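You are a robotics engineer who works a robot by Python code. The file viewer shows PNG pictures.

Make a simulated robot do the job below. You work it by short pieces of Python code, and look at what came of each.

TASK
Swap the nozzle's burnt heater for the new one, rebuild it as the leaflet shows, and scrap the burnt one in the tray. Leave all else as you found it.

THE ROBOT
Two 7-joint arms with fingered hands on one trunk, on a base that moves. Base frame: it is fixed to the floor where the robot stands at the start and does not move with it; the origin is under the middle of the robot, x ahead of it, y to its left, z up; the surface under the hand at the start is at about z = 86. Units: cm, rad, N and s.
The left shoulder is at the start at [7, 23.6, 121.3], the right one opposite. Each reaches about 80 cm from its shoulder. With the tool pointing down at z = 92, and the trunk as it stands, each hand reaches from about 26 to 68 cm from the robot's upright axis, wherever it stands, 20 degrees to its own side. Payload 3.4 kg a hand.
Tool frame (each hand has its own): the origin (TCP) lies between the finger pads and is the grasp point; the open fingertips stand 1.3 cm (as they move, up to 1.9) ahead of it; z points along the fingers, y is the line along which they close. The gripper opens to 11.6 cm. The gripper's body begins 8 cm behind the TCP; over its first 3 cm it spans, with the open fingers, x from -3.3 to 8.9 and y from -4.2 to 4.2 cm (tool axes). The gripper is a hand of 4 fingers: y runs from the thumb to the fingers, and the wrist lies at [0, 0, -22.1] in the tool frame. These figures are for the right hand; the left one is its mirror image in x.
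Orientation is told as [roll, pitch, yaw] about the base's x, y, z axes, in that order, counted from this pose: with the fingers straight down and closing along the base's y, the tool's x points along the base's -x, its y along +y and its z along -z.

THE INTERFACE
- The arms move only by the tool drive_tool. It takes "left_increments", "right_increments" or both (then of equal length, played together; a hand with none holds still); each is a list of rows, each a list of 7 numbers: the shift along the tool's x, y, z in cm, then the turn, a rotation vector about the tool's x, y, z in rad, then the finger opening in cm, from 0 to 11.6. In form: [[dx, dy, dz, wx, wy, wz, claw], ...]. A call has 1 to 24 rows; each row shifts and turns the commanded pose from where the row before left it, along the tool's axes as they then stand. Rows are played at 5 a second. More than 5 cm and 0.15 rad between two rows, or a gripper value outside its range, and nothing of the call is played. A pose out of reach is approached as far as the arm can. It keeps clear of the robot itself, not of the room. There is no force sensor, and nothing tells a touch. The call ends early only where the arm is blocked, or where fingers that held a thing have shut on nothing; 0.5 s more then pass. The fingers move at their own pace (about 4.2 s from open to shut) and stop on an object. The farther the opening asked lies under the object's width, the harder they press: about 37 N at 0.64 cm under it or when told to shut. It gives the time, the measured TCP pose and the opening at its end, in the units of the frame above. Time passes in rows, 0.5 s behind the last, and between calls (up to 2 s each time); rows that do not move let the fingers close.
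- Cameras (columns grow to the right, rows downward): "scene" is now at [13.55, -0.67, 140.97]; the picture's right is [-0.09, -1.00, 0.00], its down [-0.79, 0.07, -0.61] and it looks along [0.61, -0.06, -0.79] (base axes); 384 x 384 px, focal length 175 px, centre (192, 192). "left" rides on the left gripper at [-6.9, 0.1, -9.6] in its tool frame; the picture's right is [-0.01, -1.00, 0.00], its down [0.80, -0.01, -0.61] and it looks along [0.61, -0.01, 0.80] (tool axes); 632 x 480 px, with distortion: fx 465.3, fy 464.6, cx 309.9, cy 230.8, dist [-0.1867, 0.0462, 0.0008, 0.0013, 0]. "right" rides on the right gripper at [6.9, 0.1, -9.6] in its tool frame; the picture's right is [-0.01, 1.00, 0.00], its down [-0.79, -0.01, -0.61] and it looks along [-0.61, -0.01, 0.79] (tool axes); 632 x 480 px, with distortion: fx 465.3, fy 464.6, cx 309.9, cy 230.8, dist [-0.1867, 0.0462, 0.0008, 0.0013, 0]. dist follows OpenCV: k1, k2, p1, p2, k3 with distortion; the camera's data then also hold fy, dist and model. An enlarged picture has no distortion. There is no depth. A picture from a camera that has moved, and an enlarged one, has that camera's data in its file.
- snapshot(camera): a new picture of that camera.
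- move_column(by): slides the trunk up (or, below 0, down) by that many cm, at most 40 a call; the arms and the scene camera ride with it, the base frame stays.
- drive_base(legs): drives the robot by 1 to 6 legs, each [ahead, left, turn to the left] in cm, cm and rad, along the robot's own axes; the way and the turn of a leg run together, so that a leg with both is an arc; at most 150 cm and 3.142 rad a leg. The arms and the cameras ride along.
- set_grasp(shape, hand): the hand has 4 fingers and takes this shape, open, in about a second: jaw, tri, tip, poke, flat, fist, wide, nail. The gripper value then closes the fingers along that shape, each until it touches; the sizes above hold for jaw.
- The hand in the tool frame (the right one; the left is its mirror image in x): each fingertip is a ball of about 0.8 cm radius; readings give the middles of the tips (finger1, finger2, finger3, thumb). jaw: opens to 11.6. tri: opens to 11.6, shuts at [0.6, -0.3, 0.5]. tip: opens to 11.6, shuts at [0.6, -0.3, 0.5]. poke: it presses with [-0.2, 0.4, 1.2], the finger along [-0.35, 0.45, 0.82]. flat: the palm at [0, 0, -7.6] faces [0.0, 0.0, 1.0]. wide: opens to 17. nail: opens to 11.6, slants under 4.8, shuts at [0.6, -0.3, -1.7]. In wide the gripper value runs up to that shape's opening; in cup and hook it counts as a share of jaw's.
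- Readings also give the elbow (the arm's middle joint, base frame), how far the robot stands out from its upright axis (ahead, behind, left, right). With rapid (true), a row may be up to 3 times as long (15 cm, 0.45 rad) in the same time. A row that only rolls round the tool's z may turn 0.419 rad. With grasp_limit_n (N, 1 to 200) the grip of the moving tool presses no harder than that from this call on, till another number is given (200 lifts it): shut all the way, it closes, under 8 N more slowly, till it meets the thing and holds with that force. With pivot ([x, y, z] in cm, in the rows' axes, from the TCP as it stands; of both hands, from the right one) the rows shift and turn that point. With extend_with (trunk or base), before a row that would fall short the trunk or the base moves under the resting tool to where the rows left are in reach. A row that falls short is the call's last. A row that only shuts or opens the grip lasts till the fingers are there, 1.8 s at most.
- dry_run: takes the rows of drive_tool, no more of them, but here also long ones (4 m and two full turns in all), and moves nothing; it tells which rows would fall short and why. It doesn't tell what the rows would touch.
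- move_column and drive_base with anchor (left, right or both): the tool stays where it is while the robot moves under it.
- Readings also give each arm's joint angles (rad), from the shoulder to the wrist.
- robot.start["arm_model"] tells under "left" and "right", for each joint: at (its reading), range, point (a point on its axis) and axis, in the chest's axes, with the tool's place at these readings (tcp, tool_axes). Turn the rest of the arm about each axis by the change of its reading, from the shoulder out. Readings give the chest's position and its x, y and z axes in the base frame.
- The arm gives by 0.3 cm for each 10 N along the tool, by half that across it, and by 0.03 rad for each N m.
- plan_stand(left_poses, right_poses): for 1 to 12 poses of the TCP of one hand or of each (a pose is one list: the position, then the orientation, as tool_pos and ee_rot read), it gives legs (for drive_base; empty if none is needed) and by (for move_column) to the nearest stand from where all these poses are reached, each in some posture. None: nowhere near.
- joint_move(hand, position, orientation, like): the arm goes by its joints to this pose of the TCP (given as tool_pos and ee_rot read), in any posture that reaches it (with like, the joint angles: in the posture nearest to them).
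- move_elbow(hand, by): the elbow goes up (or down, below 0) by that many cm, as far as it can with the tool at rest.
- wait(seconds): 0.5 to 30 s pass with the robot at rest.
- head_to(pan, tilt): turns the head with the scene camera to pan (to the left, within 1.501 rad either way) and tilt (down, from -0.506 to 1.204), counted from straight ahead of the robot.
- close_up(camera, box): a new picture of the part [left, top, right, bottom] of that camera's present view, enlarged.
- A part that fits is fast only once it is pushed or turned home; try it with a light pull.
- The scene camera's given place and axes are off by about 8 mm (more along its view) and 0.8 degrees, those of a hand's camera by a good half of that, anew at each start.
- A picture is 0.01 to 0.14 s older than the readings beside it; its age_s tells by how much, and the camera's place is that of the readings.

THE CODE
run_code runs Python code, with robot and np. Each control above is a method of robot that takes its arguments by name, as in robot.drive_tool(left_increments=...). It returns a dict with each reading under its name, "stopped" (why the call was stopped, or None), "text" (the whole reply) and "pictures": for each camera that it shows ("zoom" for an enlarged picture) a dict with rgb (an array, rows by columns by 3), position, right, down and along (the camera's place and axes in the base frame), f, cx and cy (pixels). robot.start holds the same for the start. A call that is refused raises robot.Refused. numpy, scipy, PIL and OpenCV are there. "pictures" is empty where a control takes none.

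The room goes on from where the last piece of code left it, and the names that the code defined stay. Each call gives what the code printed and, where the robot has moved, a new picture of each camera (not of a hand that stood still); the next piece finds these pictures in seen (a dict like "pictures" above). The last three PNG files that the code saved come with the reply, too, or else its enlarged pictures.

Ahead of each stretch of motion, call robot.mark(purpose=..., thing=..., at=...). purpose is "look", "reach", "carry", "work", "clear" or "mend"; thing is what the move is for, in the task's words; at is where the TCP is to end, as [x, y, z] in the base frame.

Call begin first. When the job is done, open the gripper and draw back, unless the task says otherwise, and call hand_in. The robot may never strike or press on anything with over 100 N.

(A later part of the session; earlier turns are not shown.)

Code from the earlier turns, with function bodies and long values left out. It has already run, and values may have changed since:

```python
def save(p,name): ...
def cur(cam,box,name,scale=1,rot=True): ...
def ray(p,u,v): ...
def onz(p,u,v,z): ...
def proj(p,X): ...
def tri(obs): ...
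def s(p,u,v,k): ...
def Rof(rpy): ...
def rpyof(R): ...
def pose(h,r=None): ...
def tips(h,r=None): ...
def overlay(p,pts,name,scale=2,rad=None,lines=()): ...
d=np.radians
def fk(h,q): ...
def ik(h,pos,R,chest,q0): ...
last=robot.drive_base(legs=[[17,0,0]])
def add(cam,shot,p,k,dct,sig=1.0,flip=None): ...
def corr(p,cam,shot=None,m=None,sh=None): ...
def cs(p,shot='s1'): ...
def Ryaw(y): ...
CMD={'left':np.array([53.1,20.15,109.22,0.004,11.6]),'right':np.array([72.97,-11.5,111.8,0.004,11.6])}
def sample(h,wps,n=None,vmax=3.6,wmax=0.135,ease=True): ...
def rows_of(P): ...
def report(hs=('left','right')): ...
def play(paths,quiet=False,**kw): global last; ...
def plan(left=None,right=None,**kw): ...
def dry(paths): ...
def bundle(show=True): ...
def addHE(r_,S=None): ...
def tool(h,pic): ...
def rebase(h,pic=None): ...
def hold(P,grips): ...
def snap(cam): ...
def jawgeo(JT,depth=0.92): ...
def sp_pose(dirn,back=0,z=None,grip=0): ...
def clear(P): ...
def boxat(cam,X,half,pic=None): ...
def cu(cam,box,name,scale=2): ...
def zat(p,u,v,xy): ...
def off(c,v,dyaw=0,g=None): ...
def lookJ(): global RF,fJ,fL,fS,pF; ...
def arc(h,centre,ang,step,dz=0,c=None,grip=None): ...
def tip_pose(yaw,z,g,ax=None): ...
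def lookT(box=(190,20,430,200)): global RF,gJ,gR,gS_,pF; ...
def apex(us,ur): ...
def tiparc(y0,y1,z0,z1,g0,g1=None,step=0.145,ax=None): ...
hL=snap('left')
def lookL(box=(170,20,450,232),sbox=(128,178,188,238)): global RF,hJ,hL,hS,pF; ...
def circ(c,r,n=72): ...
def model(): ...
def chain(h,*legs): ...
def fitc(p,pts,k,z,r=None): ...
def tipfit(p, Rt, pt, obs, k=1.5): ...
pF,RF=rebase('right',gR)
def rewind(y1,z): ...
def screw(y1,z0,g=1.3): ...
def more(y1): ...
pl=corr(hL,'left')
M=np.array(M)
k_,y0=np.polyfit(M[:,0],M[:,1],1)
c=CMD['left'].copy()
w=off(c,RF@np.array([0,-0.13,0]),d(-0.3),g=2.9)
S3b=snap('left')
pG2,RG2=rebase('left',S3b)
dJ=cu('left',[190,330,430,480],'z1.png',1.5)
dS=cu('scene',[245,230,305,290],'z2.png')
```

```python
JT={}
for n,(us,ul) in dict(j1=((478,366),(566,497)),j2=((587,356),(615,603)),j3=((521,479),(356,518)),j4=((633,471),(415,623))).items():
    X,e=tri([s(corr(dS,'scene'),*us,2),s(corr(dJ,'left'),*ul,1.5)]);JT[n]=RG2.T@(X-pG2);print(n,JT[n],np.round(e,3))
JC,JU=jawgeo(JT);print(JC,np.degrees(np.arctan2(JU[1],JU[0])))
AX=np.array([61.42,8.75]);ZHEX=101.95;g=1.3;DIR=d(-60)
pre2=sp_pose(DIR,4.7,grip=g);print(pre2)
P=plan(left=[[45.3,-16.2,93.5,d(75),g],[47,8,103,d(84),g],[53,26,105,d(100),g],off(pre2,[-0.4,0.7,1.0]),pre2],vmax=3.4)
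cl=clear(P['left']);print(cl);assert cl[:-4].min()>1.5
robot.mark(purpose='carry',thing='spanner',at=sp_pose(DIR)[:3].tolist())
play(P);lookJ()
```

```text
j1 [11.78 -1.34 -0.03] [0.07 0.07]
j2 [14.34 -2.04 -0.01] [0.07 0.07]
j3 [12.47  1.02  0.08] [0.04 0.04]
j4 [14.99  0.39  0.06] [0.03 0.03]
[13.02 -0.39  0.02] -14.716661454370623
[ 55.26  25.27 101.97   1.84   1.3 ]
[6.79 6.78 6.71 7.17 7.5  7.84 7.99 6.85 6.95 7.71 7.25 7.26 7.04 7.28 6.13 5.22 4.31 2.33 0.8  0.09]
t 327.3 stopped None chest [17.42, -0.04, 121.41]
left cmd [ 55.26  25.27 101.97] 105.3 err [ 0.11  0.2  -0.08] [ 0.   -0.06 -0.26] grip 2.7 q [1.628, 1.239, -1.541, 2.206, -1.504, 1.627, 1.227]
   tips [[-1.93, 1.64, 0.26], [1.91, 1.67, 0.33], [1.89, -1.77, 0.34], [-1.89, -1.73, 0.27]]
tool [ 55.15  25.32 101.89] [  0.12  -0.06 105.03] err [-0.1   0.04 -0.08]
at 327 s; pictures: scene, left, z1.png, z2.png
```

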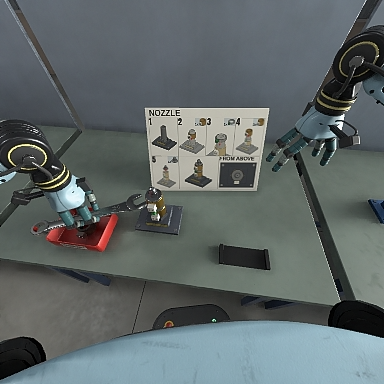

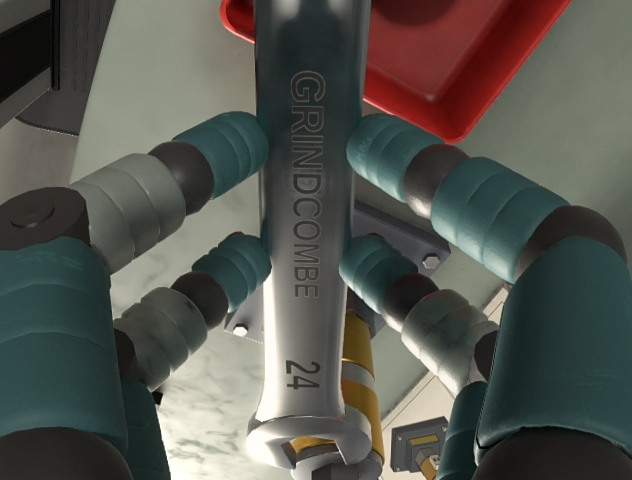

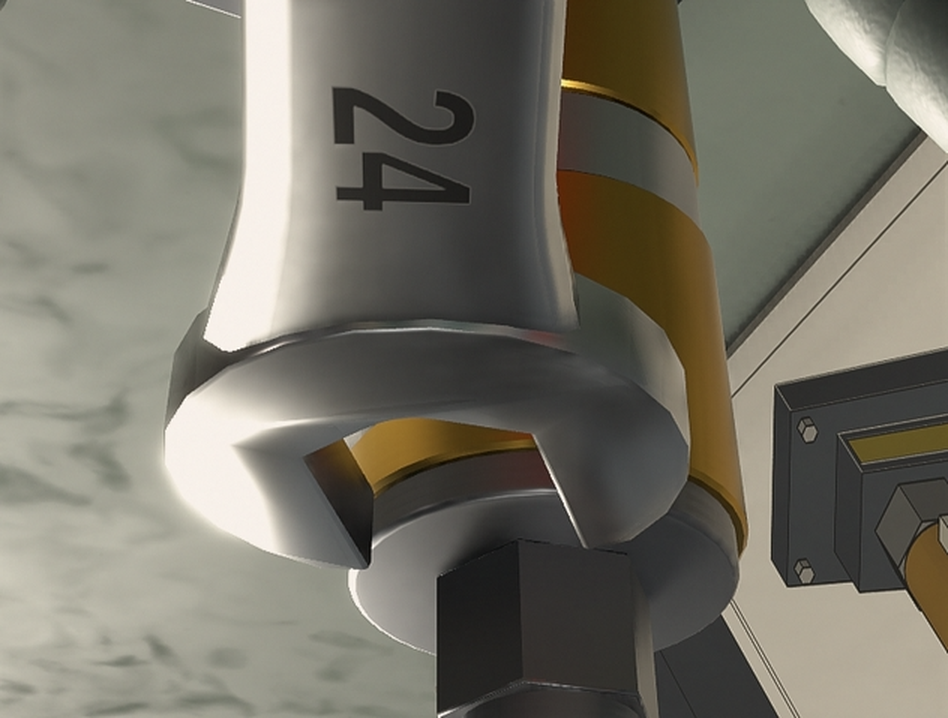

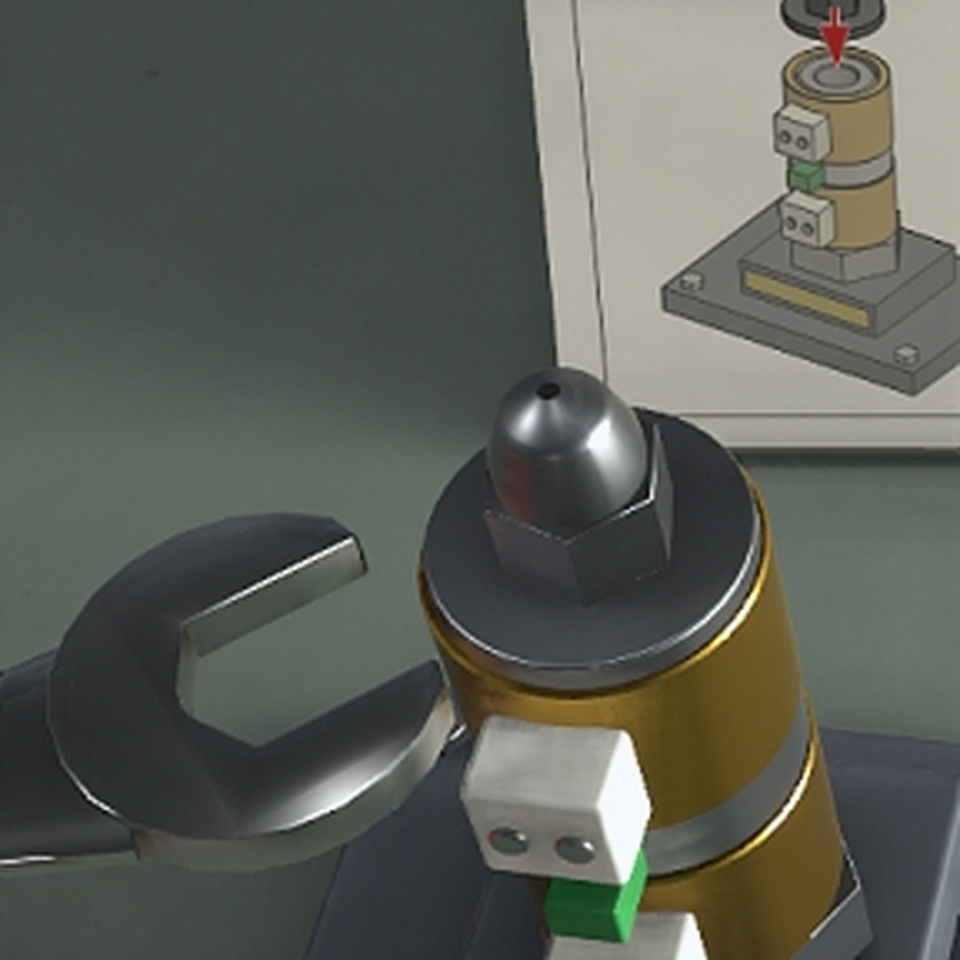

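```python
W={}
for n,(us,ul) in dict(J1=((181,624),(533,433)),J2=((355,536),(585,548)),J3=((258,747),(303,457)),J4=((436,660),(368,569)),t120=((485,511),(523,683)),t180=((569,542),(438,715)),b180=((585,603),(436,577))).items():
    W[n],e=tri([s(corr(fS,'scene'),*us,2.5),s(corr(fJ,'left'),*ul,1.5)])
    u2=np.array([np.cos(DIR),np.sin(DIR),0]);n2=np.array([-u2[1],u2[0],0]);v=W[n]-np.r_[AX,0]
    print(n,np.array([v@u2,v@n2,v[2]]),np.round(e,3))
```

```text
J1 [ -5.66   1.07 101.68] [0.03 0.03]
J2 [ -2.99   1.09 101.65] [0.04 0.04]
J3 [ -5.62  -1.39 101.59] [0.02 0.02]
J4 [ -2.96  -1.43 101.56] [0.01 0.01]
t120 [ -1.35  -0.03 102.28] [0.01 0.01]
t180 [ -0.62  -1.19 102.24] [0.03 0.03]
b180 [ -0.66  -1.18 100.73] [0.06 0.06]
at 327 s; pictures: none, as the robot has not moved
```

```python
rebase('left',fL);c0=CMD['left'].copy()
JT2={n:RF.T@(W[n]-pF) for n in ('J1','J2','J3','J4')}
def jawnow():
    for n,X in JT2.items():
        v=pF+RF@X-np.r_[AX,0];print(n,np.array([v@u2,v@n2,v[2]]))
w1=off(c0,0.45*u2+0.1*n2+[0,0,0.36],d(0.3));w2=off(w1,1.55*u2+0.05*n2)
play(plan(left=[w1,w2],vmax=0.6));lookJ();jawnow()
```

```text
t 328.8 stopped None chest [17.42, -0.03, 121.41]
left cmd [ 56.28  23.66 102.25] 105.6 err [0.33 0.03 0.02] [ 0.11 -0.06 -0.04] grip 2.69 q [1.632, 1.152, -1.532, 2.149, -1.497, 1.639, 1.265]
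   tips [[-1.93, 1.64, 0.26], [1.91, 1.67, 0.33], [1.89, -1.77, 0.34], [-1.89, -1.73, 0.27]]
tool [ 56.46  23.79 102.22] [  0.2   -0.21 105.56] err [ 0.17  0.13 -0.03]
J1 [ -3.67   1.55 101.98]
J2 [ -1.     1.59 101.95]
J3 [ -3.61  -0.92 101.9 ]
J4 [ -0.95  -0.93 101.86]
at 329 s; pictures: scene, left, z1.png, z2.png
```

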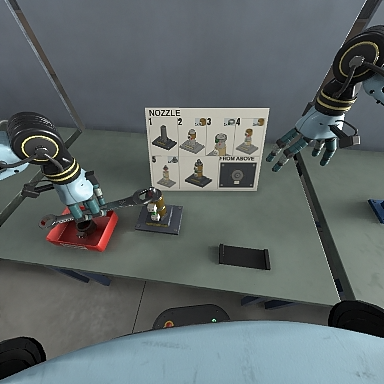

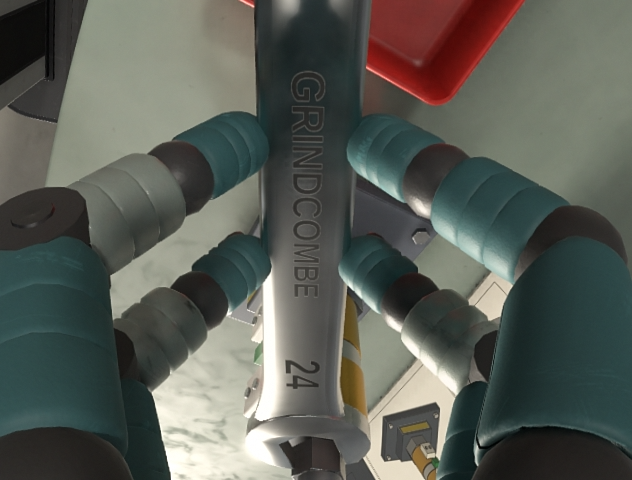

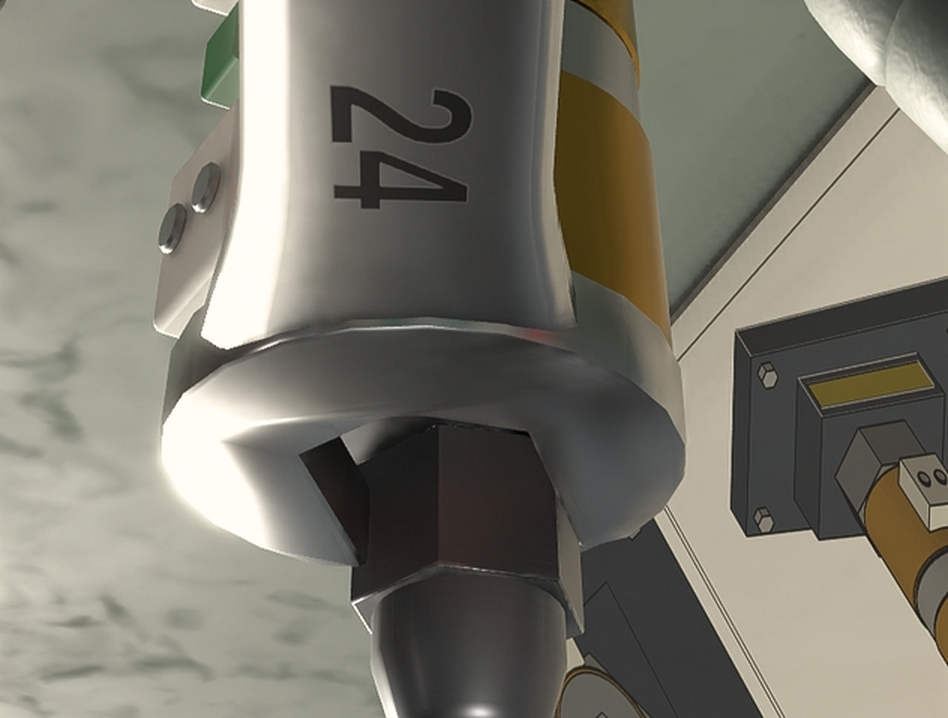

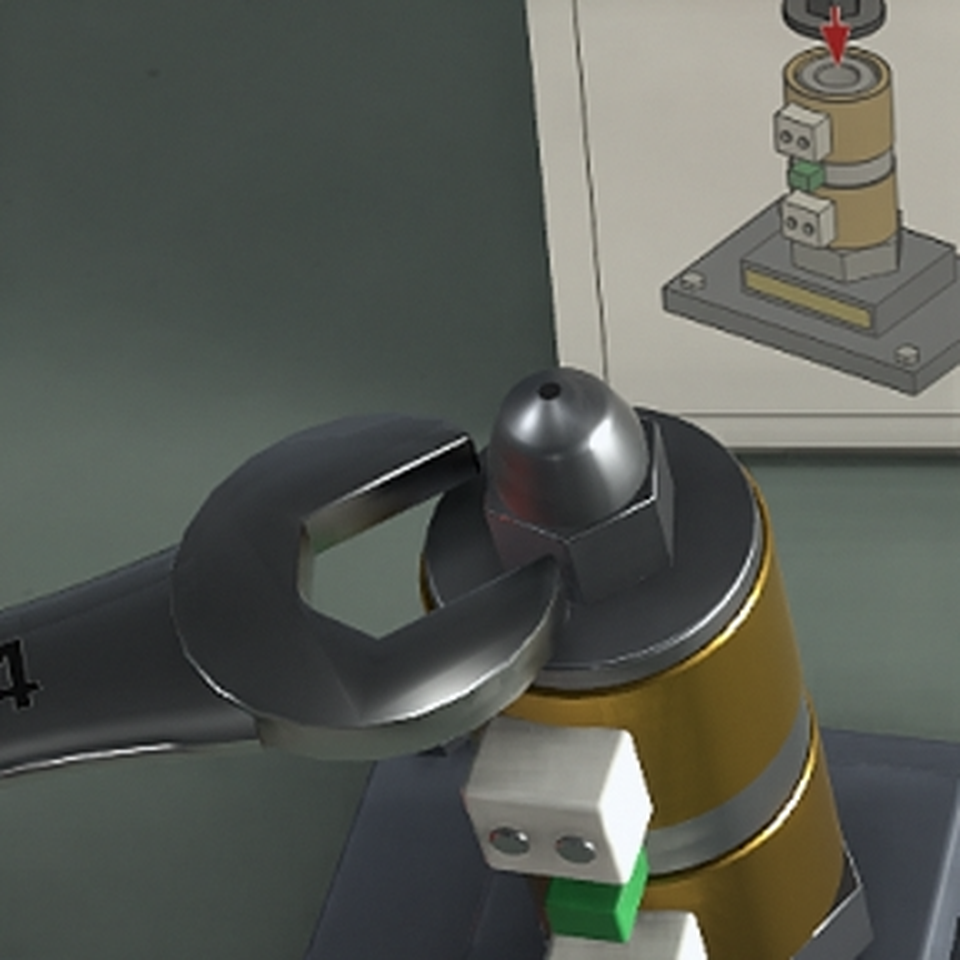

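```python
play(plan(left=[off(CMD['left'],-0.25*n2+0.1*u2)],vmax=0.3));lookJ();jawnow()
```

```text
t 329.7 stopped None chest [17.43, -0.05, 121.41]
left cmd [ 56.12  23.45 102.25] 105.6 err [0.33 0.09 0.06] [ 0.11 -0.06 -0.04] grip 2.69 q [1.63, 1.152, -1.531, 2.159, -1.499, 1.635, 1.276]
   tips [[-1.93, 1.64, 0.26], [1.91, 1.67, 0.33], [1.89, -1.77, 0.34], [-1.89, -1.73, 0.27]]
tool [ 56.29  23.61 102.19] [  0.17  -0.06 105.51] err [ 0.17  0.17 -0.06]
J1 [ -3.6    1.3  101.98]
J2 [ -0.93   1.34 101.96]
J3 [ -3.54  -1.16 101.9 ]
J4 [ -0.88  -1.18 101.87]
at 330 s; pictures: scene, z1.png, z2.png
```

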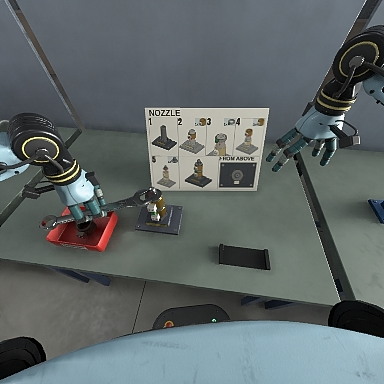

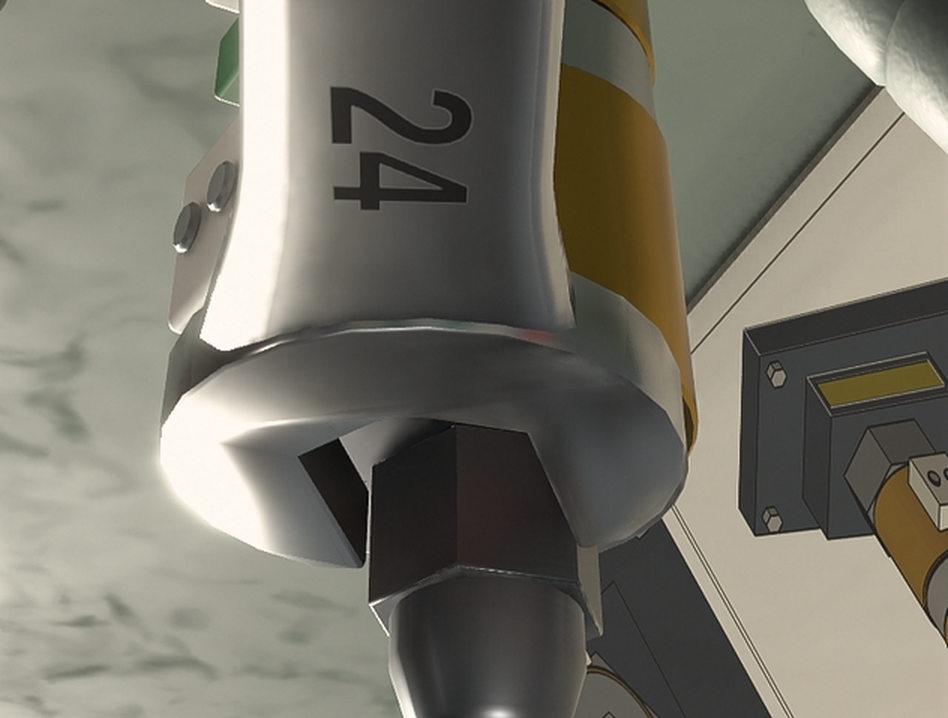

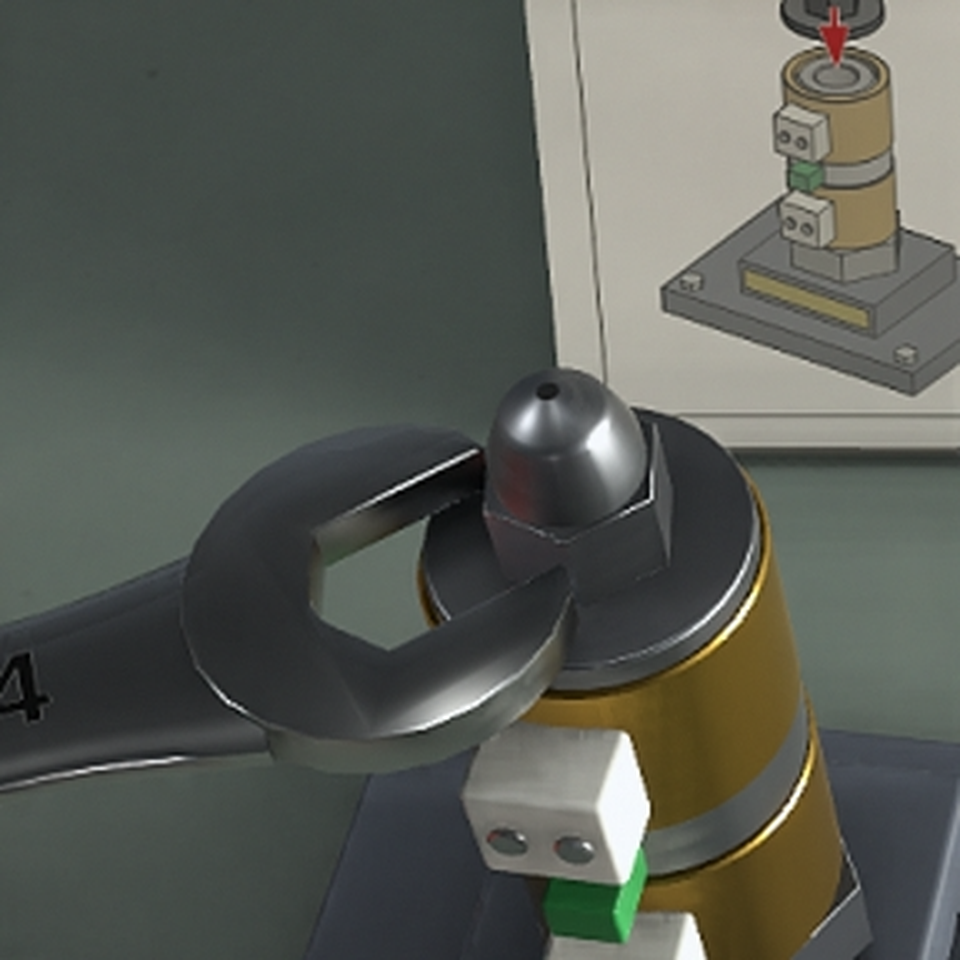

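```python
play(plan(left=[off(CMD['left'],2.6*u2-0.04*n2)],vmax=0.55));lookJ();jawnow()
```

```text
t 331.2 stopped None chest [17.45, -0.04, 121.41]
left cmd [ 57.38  21.17 102.25] 105.6 err [0.22 0.1  0.02] [ 0.11 -0.17  0.07] grip 2.69 q [1.625, 1.051, -1.527, 2.103, -1.501, 1.637, 1.321]
   tips [[-1.93, 1.64, 0.26], [1.91, 1.67, 0.33], [1.89, -1.77, 0.34], [-1.89, -1.73, 0.27]]
tool [ 57.58  21.28 102.3 ] [  0.27  -0.16 105.62] err [0.2  0.1  0.05]
J1 [ -0.93   1.28 102.07]
J2 [  1.74   1.32 102.03]
J3 [ -0.87  -1.19 101.99]
J4 [  1.79  -1.2  101.95]
at 331 s; pictures: scene, left, z1.png, z2.png
```

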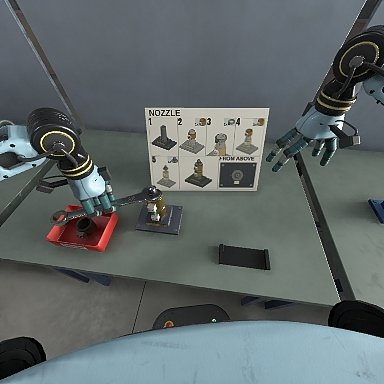

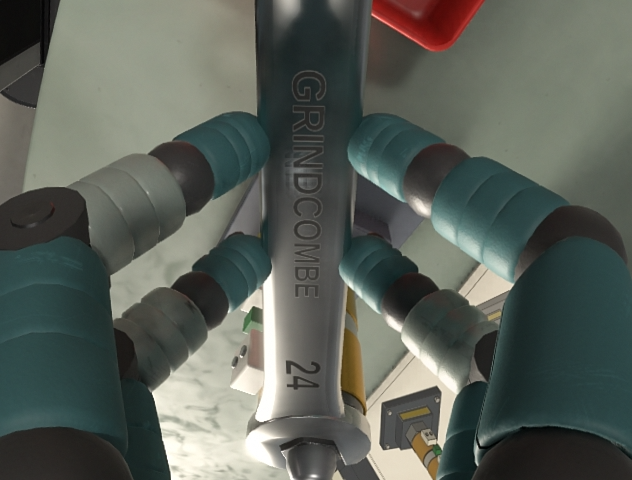

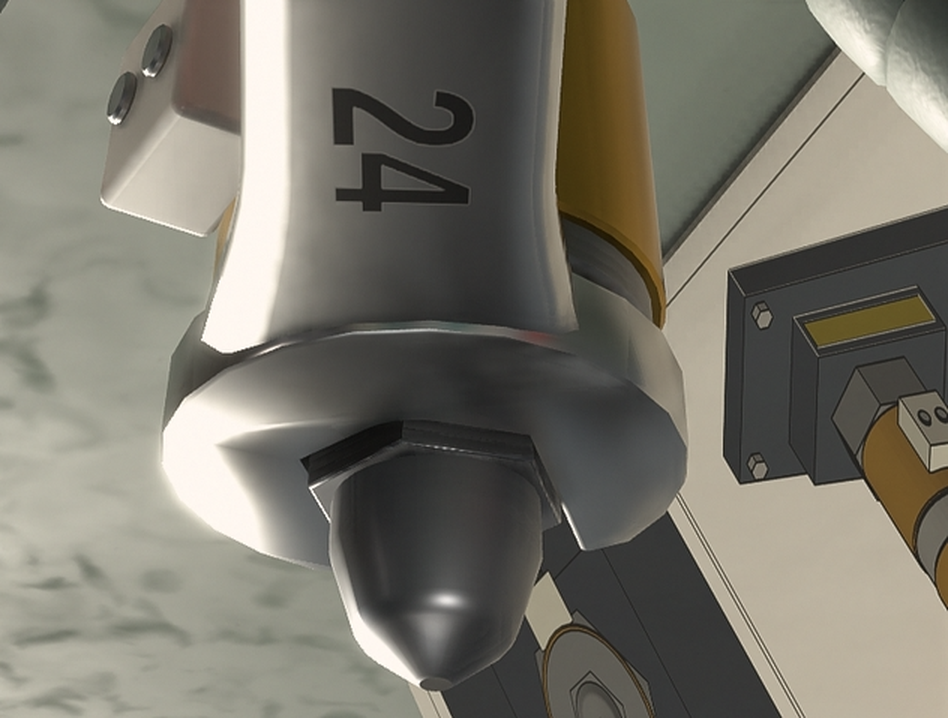

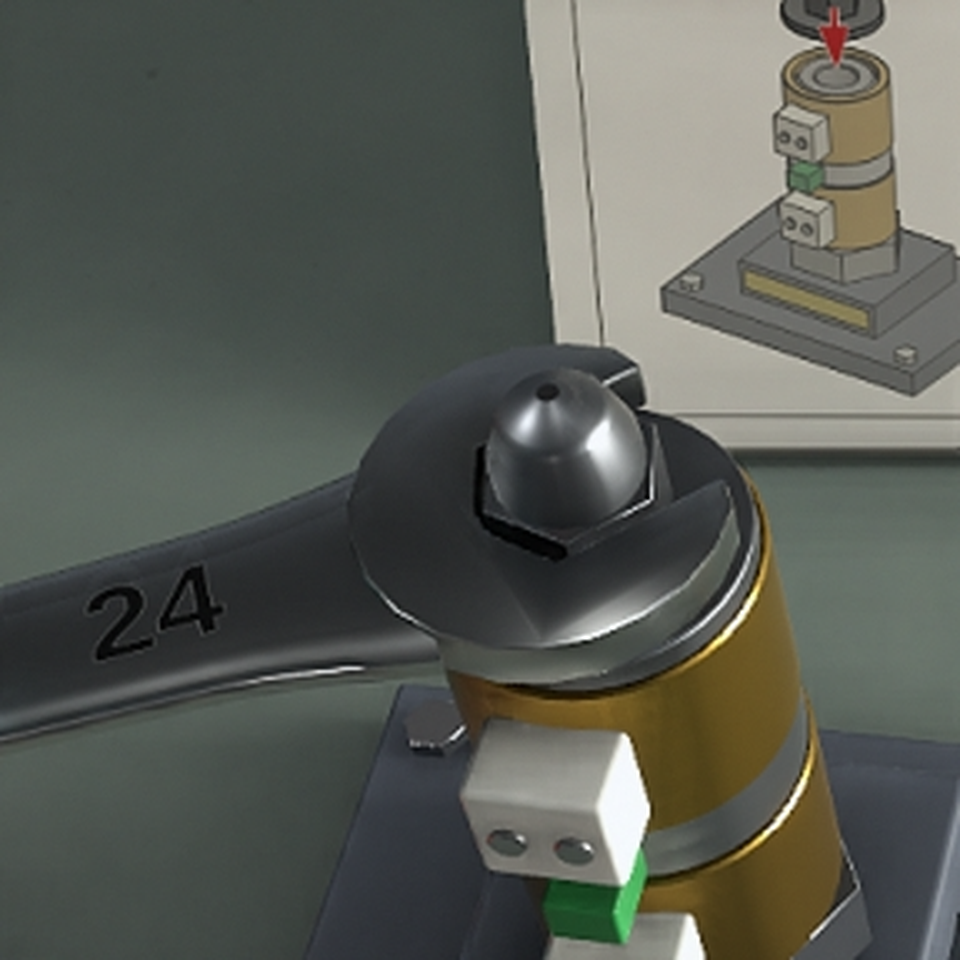

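```python
rebase('left',fL);seat3=CMD['left'].copy();PIV=AX.copy()
robot.mark(purpose='work',thing='nozzle tip',at=arc('left',PIV,d(-15),1)[-1,:3].tolist())
def tighten(a,dz=0):
    play({'left':arc('left',PIV,d(-a),d(1.5),dz=dz)});lookJ()
    e=RF.T@(pF-CMD['left'][:3]);print('turned',np.degrees(seat3[3]-CMD['left'][3]),'err in tool',e,'force about',round(e[1]/0.015),'N')
tighten(8,-0.1)
```

```text
t 333.0 stopped None chest [17.3, 0.16, 121.31]
left cmd [ 59.36  21.69 102.2 ] 97.6 err [-0.12 -0.12 -0.13] [0.46 0.   0.45] grip 2.68 q [1.614, 1.023, -1.525, 2.026, -1.508, 1.637, 1.141]
   tips [[-1.93, 1.64, 0.26], [1.91, 1.67, 0.33], [1.89, -1.77, 0.34], [-1.89, -1.73, 0.27]]
tool [ 59.17  21.65 102.12] [ 0.41  0.02 97.89] err [-0.19 -0.04 -0.08]
turned 7.999999999999998 err in tool [0.01 0.2  0.08] force about 13 N
at 333 s; pictures: scene, left, z1.png, z2.png
```

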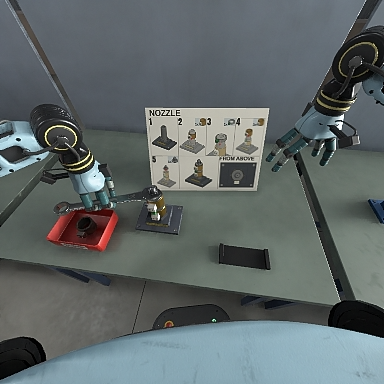

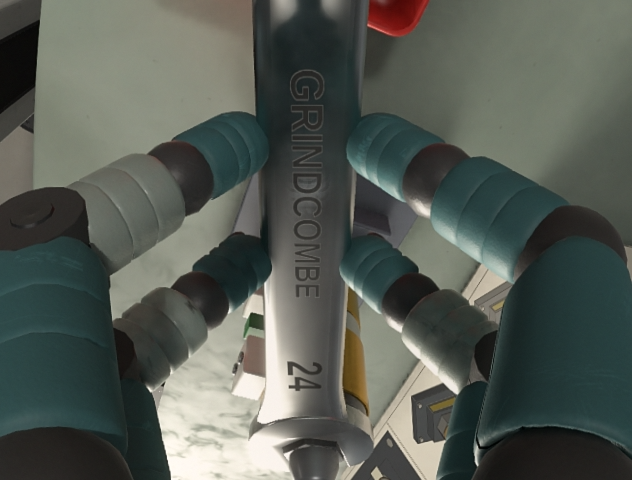

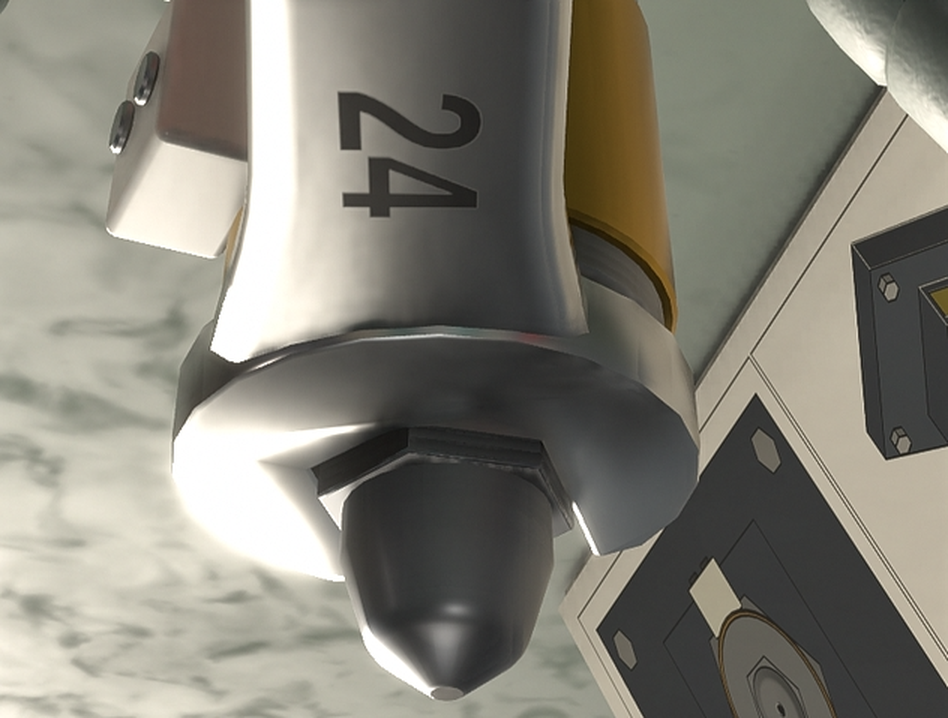

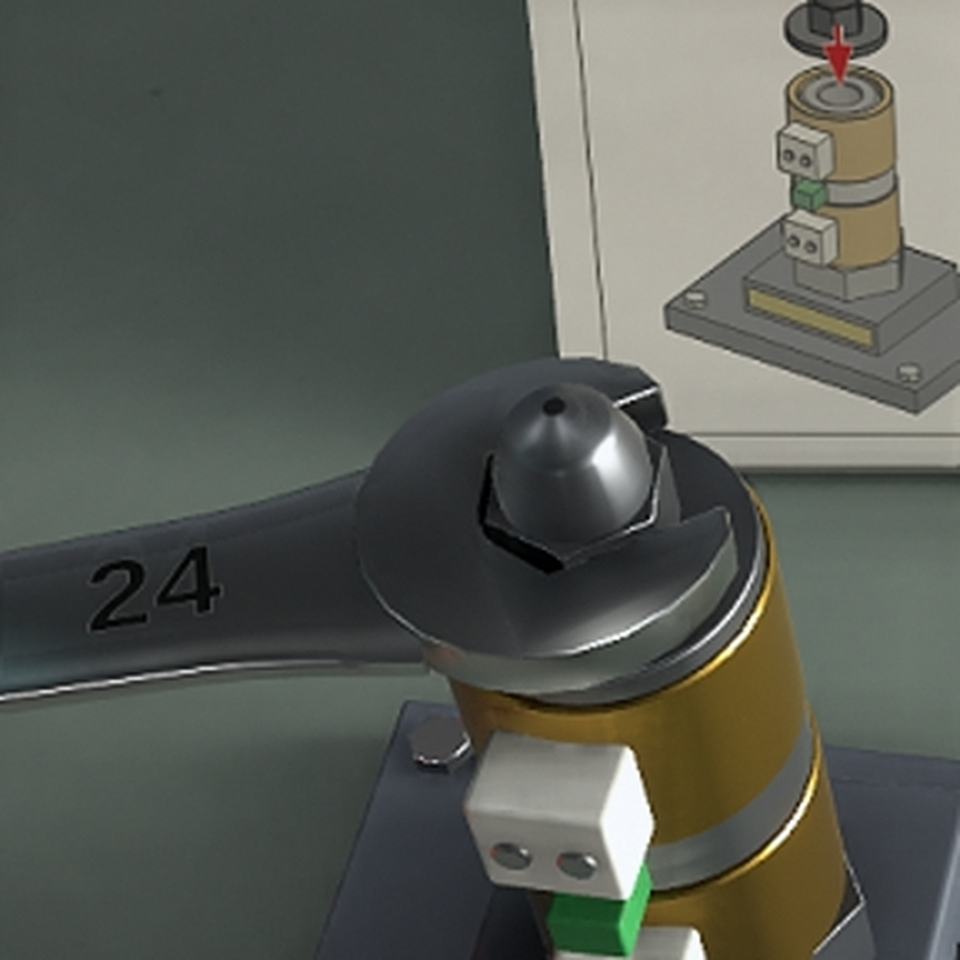

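```python
def hexang(pts):
    p=corr(fS,'scene');X=[onz(p,u/2.5,v/2.5,102.25) for u,v in pts];v=X[1]-X[0];return np.degrees(np.arctan2(v[1],v[0]))
print(hexang([(487,519),(652,525)]))
tighten(4)
```

```text
-97.45152986153353
t 334.0 stopped None chest [17.28, 0.11, 121.31]
left cmd [ 60.27  21.8  102.2 ] 93.6 err [-0.06  0.04 -0.17] [0.52 0.29 0.5 ] grip 2.68 q [1.609, 1.007, -1.524, 1.984, -1.51, 1.637, 1.047]
   tips [[-1.93, 1.64, 0.26], [1.91, 1.67, 0.33], [1.89, -1.77, 0.34], [-1.89, -1.73, 0.27]]
tool [ 60.14  21.84 101.94] [ 0.63  0.19 94.09] err [-0.13  0.03 -0.26]
turned 12.000000000000004 err in tool [-0.04  0.12  0.26] force about 8 N
at 334 s; pictures: scene, left, z1.png, z2.png
```

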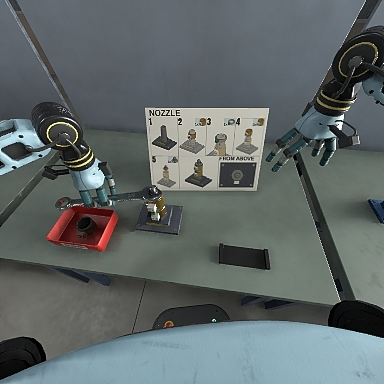

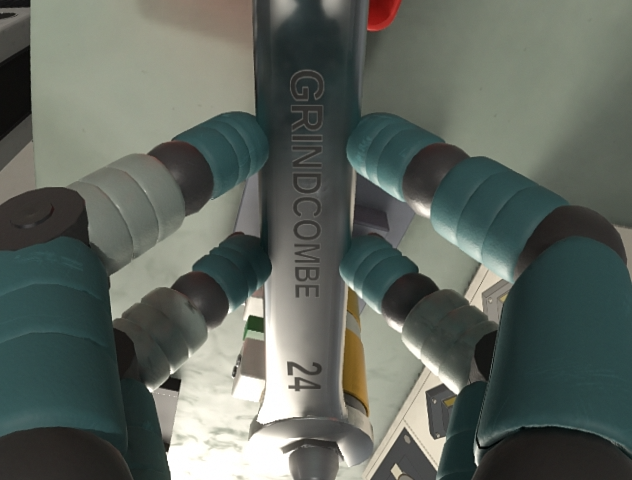

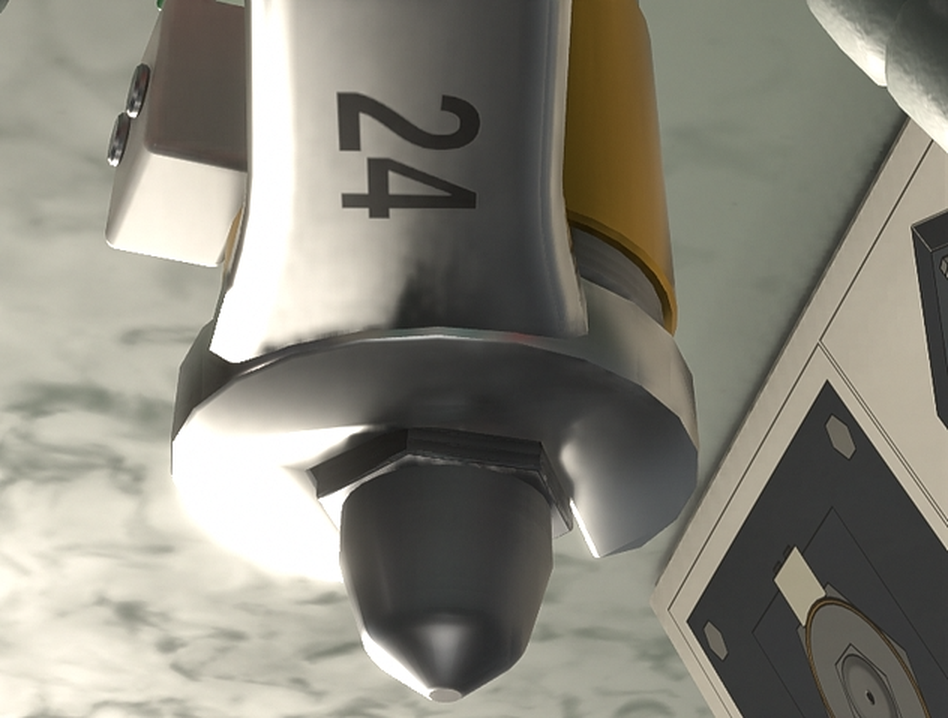

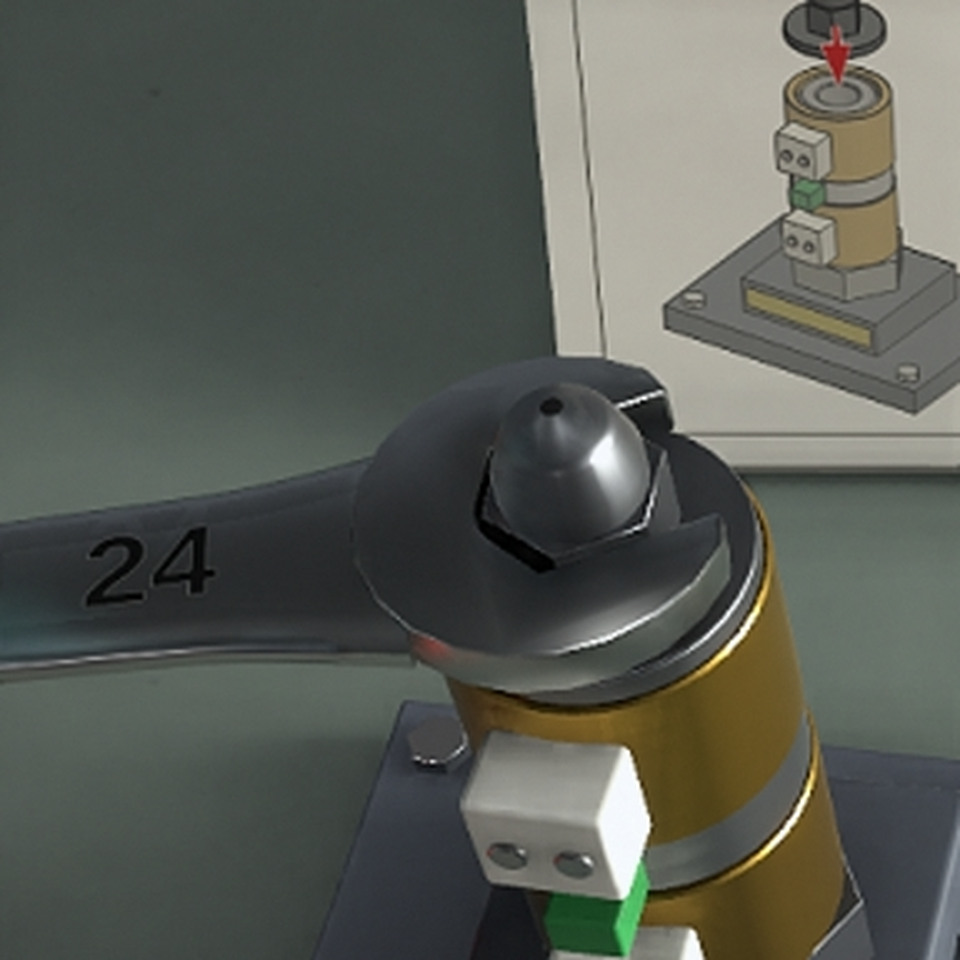

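```python
tighten(6,0.05)
```

```text
t 335.3 stopped None chest [17.1, 0.08, 121.28]
left cmd [ 61.64  21.85 102.25] 87.6 err [-0.22 -0.05 -0.17] [0.57 0.29 0.77] grip 2.68 q [1.604, 0.979, -1.52, 1.93, -1.515, 1.639, 0.918]
   tips [[-1.9, 1.7, 0.29], [1.91, 1.67, 0.33], [1.89, -1.77, 0.34], [-1.89, -1.73, 0.27]]
tool [ 61.23  21.86 102.02] [ 0.62  0.24 88.25] err [-0.41  0.   -0.23]
turned 18.0 err in tool [0.01 0.41 0.23] force about 27 N
at 335 s; pictures: scene, left, z1.png, z2.png
```

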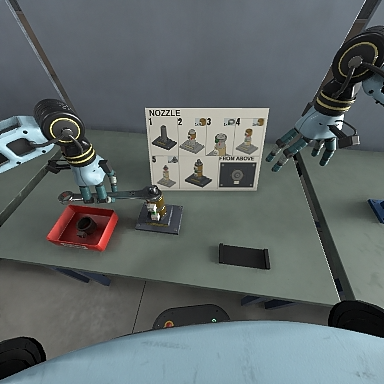

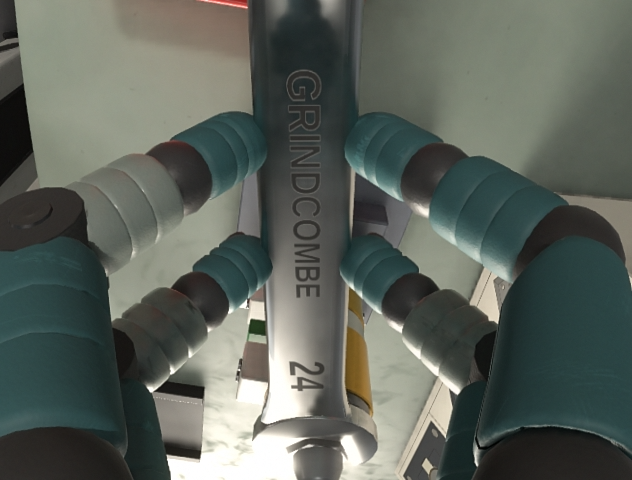

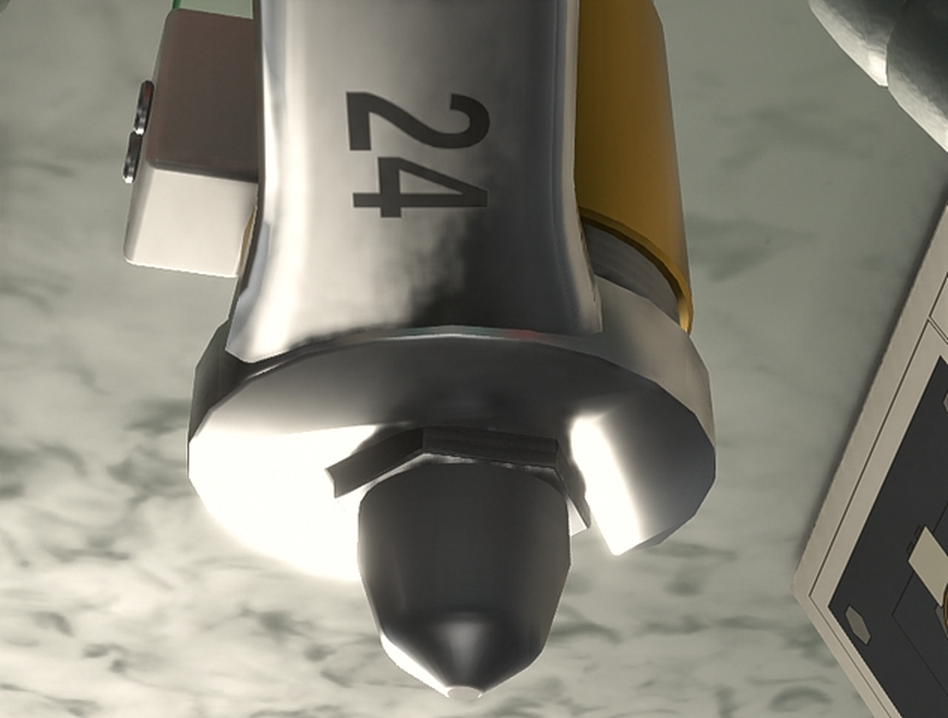

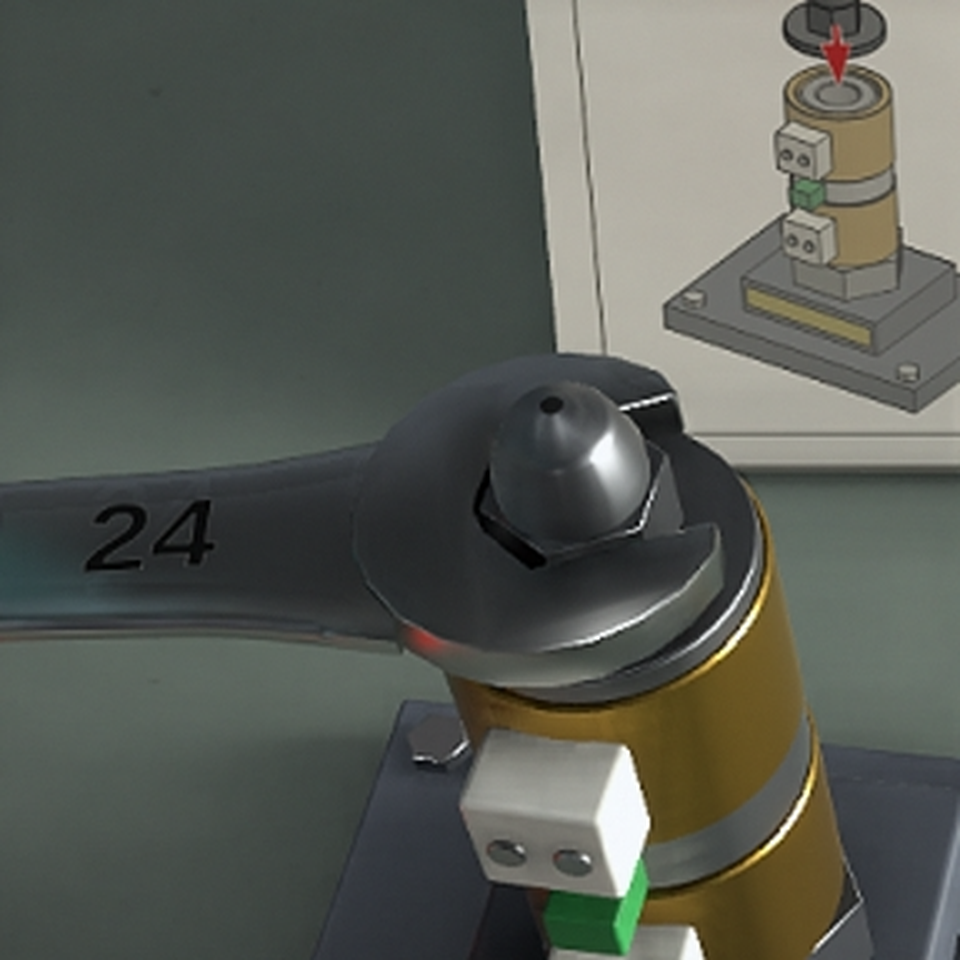

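```python
print(hexang([(485,511),(642,533)]));prevS=fS
tighten(3)
```

```text
-104.63498608267182
t 336.3 stopped None chest [17.05, 0.19, 121.34]
left cmd [ 62.32  21.82 102.25] 84.6 err [-0.19 -0.03 -0.19] [0.4  0.4  0.44] grip 2.68 q [1.602, 0.96, -1.518, 1.897, -1.52, 1.639, 0.85]
   tips [[-1.9, 1.7, 0.29], [1.91, 1.67, 0.33], [1.89, -1.77, 0.34], [-1.89, -1.73, 0.27]]
tool [ 61.87  21.82 102.04] [ 0.42  0.37 85.18] err [-0.45  0.   -0.21]
turned 21.000000000000004 err in tool [0.04 0.45 0.22] force about 30 N
at 336 s; pictures: scene, left, z1.png, z2.png
```

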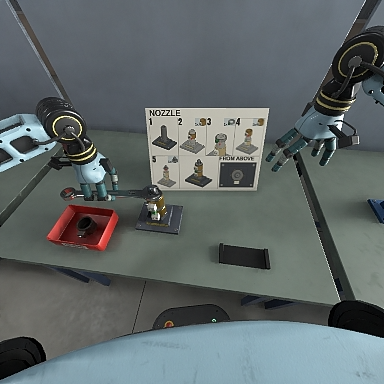

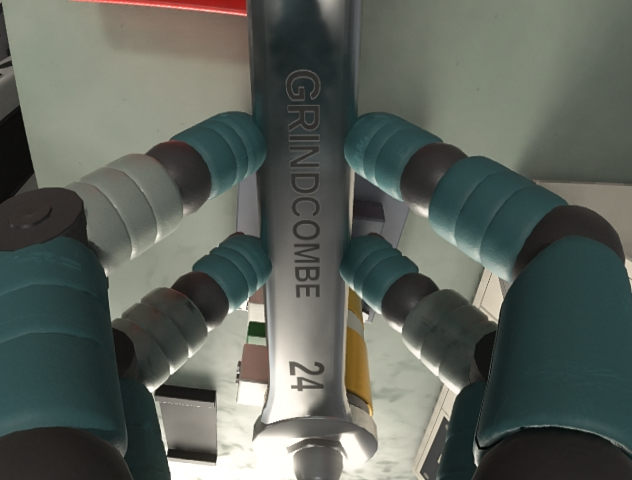

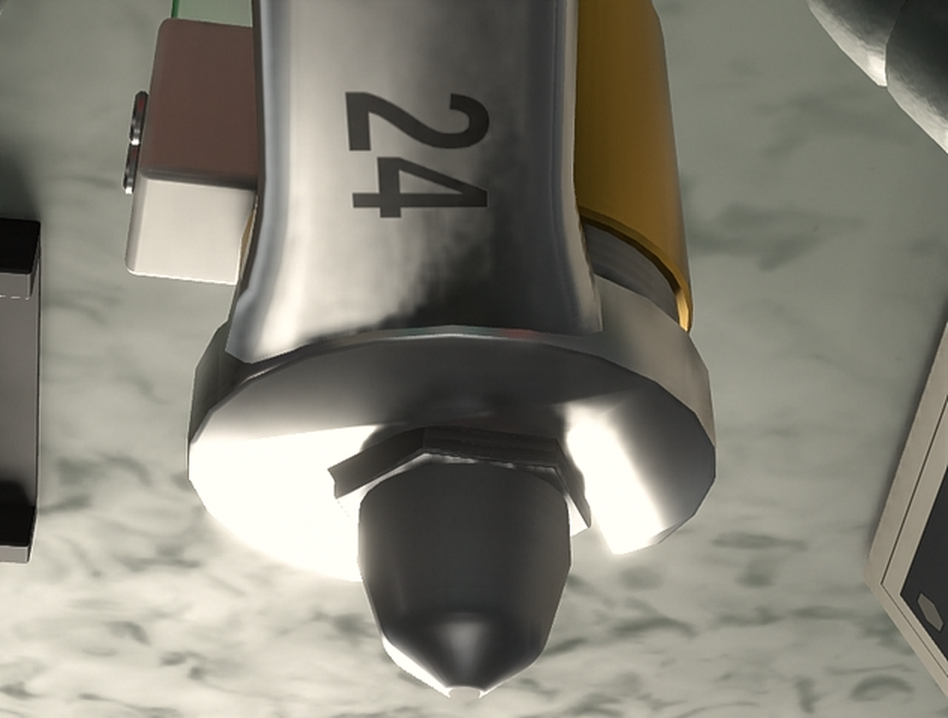

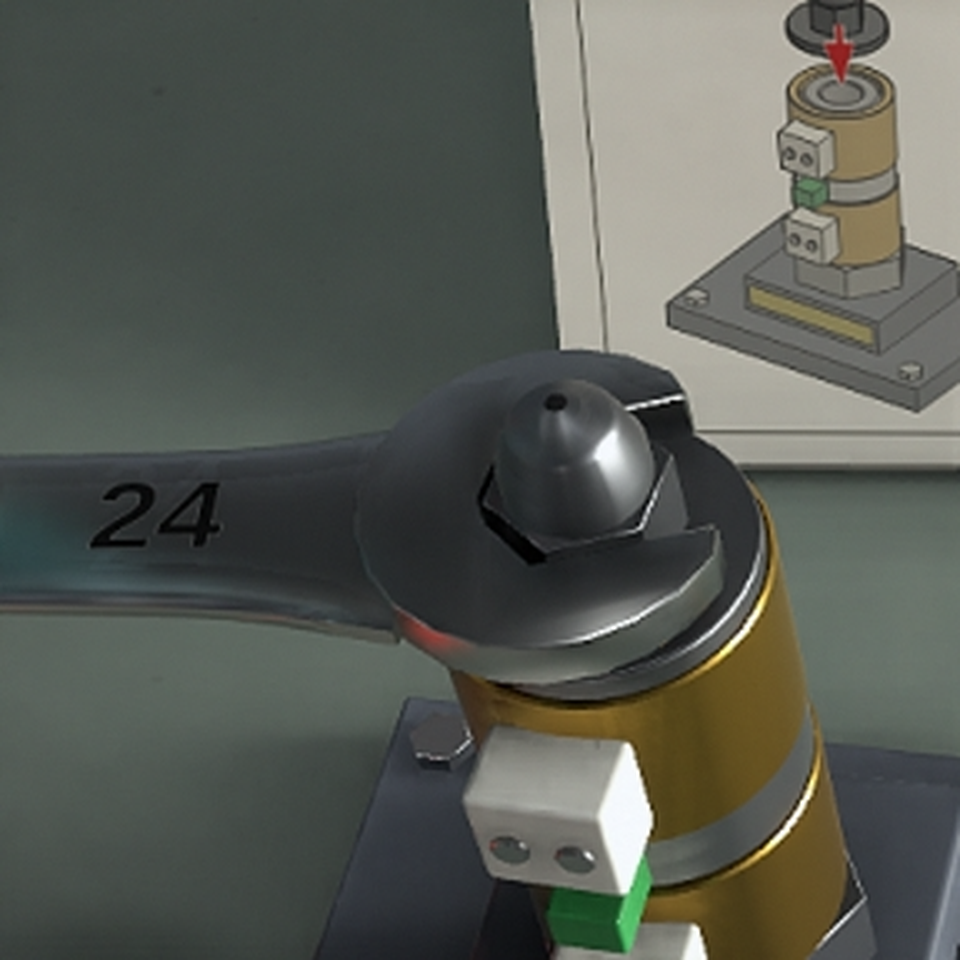

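```python
for i in range(3):
    tighten(3)
    print(last['chest axes'])
    if (RF.T@(pF-CMD['left'][:3]))[1]>0.7: break
```

```text
t 337.3 stopped None chest [17.03, 0.21, 121.34]
left cmd [ 63.01  21.76 102.25] 81.6 err [-0.35  0.   -0.03] [0.46 0.17 0.64] grip 2.59 q [1.602, 0.941, -1.518, 1.868, -1.524, 1.644, 0.791]
   tips [[-1.9, 1.7, 0.29], [1.91, 1.67, 0.33], [1.89, -1.77, 0.34], [-1.79, -1.59, 0.15]]
tool [ 62.67  21.79 102.09] [ 0.45  0.13 82.35] err [-0.34  0.03 -0.16]
turned 24.000000000000007 err in tool [0.01 0.34 0.16] force about 23 N
[[1.0, 0.0047, 0.0], [-0.0047, 1.0, -0.0009], [0.0, 0.0009, 1.0]]
t 338.2 stopped None chest [16.97, 0.08, 121.32]
left cmd [ 63.69  21.66 102.25] 78.6 err [-0.48  0.14 -0.25] [0.52 0.   0.77] grip 2.62 q [1.599, 0.922, -1.518, 1.836, -1.527, 1.646, 0.724]
   tips [[-1.9, 1.7, 0.29], [1.91, 1.67, 0.33], [1.89, -1.77, 0.34], [-1.79, -1.59, 0.15]]
tool [ 63.16  21.83 102.16] [ 0.54 -0.01 79.49] err [-0.53  0.17 -0.09]
turned 27.000000000000014 err in tool [-0.07  0.55  0.09] force about 37 N
[[1.0, 0.0046, 0.0004], [-0.0046, 1.0, -0.0005], [-0.0004, 0.0005, 1.0]]
t 339.1 stopped None chest [16.98, 0.11, 121.32]
left cmd [ 64.36  21.52 102.25] 75.6 err [-0.56  0.24 -0.25] [ 0.46 -0.06  0.91] grip 2.53 q [1.597, 0.899, -1.518, 1.803, -1.532, 1.648, 0.665]
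   tips [[-1.8, 1.76, 0.3], [1.91, 1.67, 0.33], [1.89, -1.77, 0.34], [-1.74, -1.63, 0.29]]
tool [ 63.86  21.66 102.13] [ 0.55 -0.04 76.52] err [-0.5   0.14 -0.12]
turned 30.000000000000018 err in tool [-0.02  0.52  0.12] force about 34 N
[[1.0, 0.0048, 0.0011], [-0.0048, 1.0, -0.0009], [-0.0011, 0.0009, 1.0]]
at 339 s; pictures: scene, left, z1.png, z2.png
```

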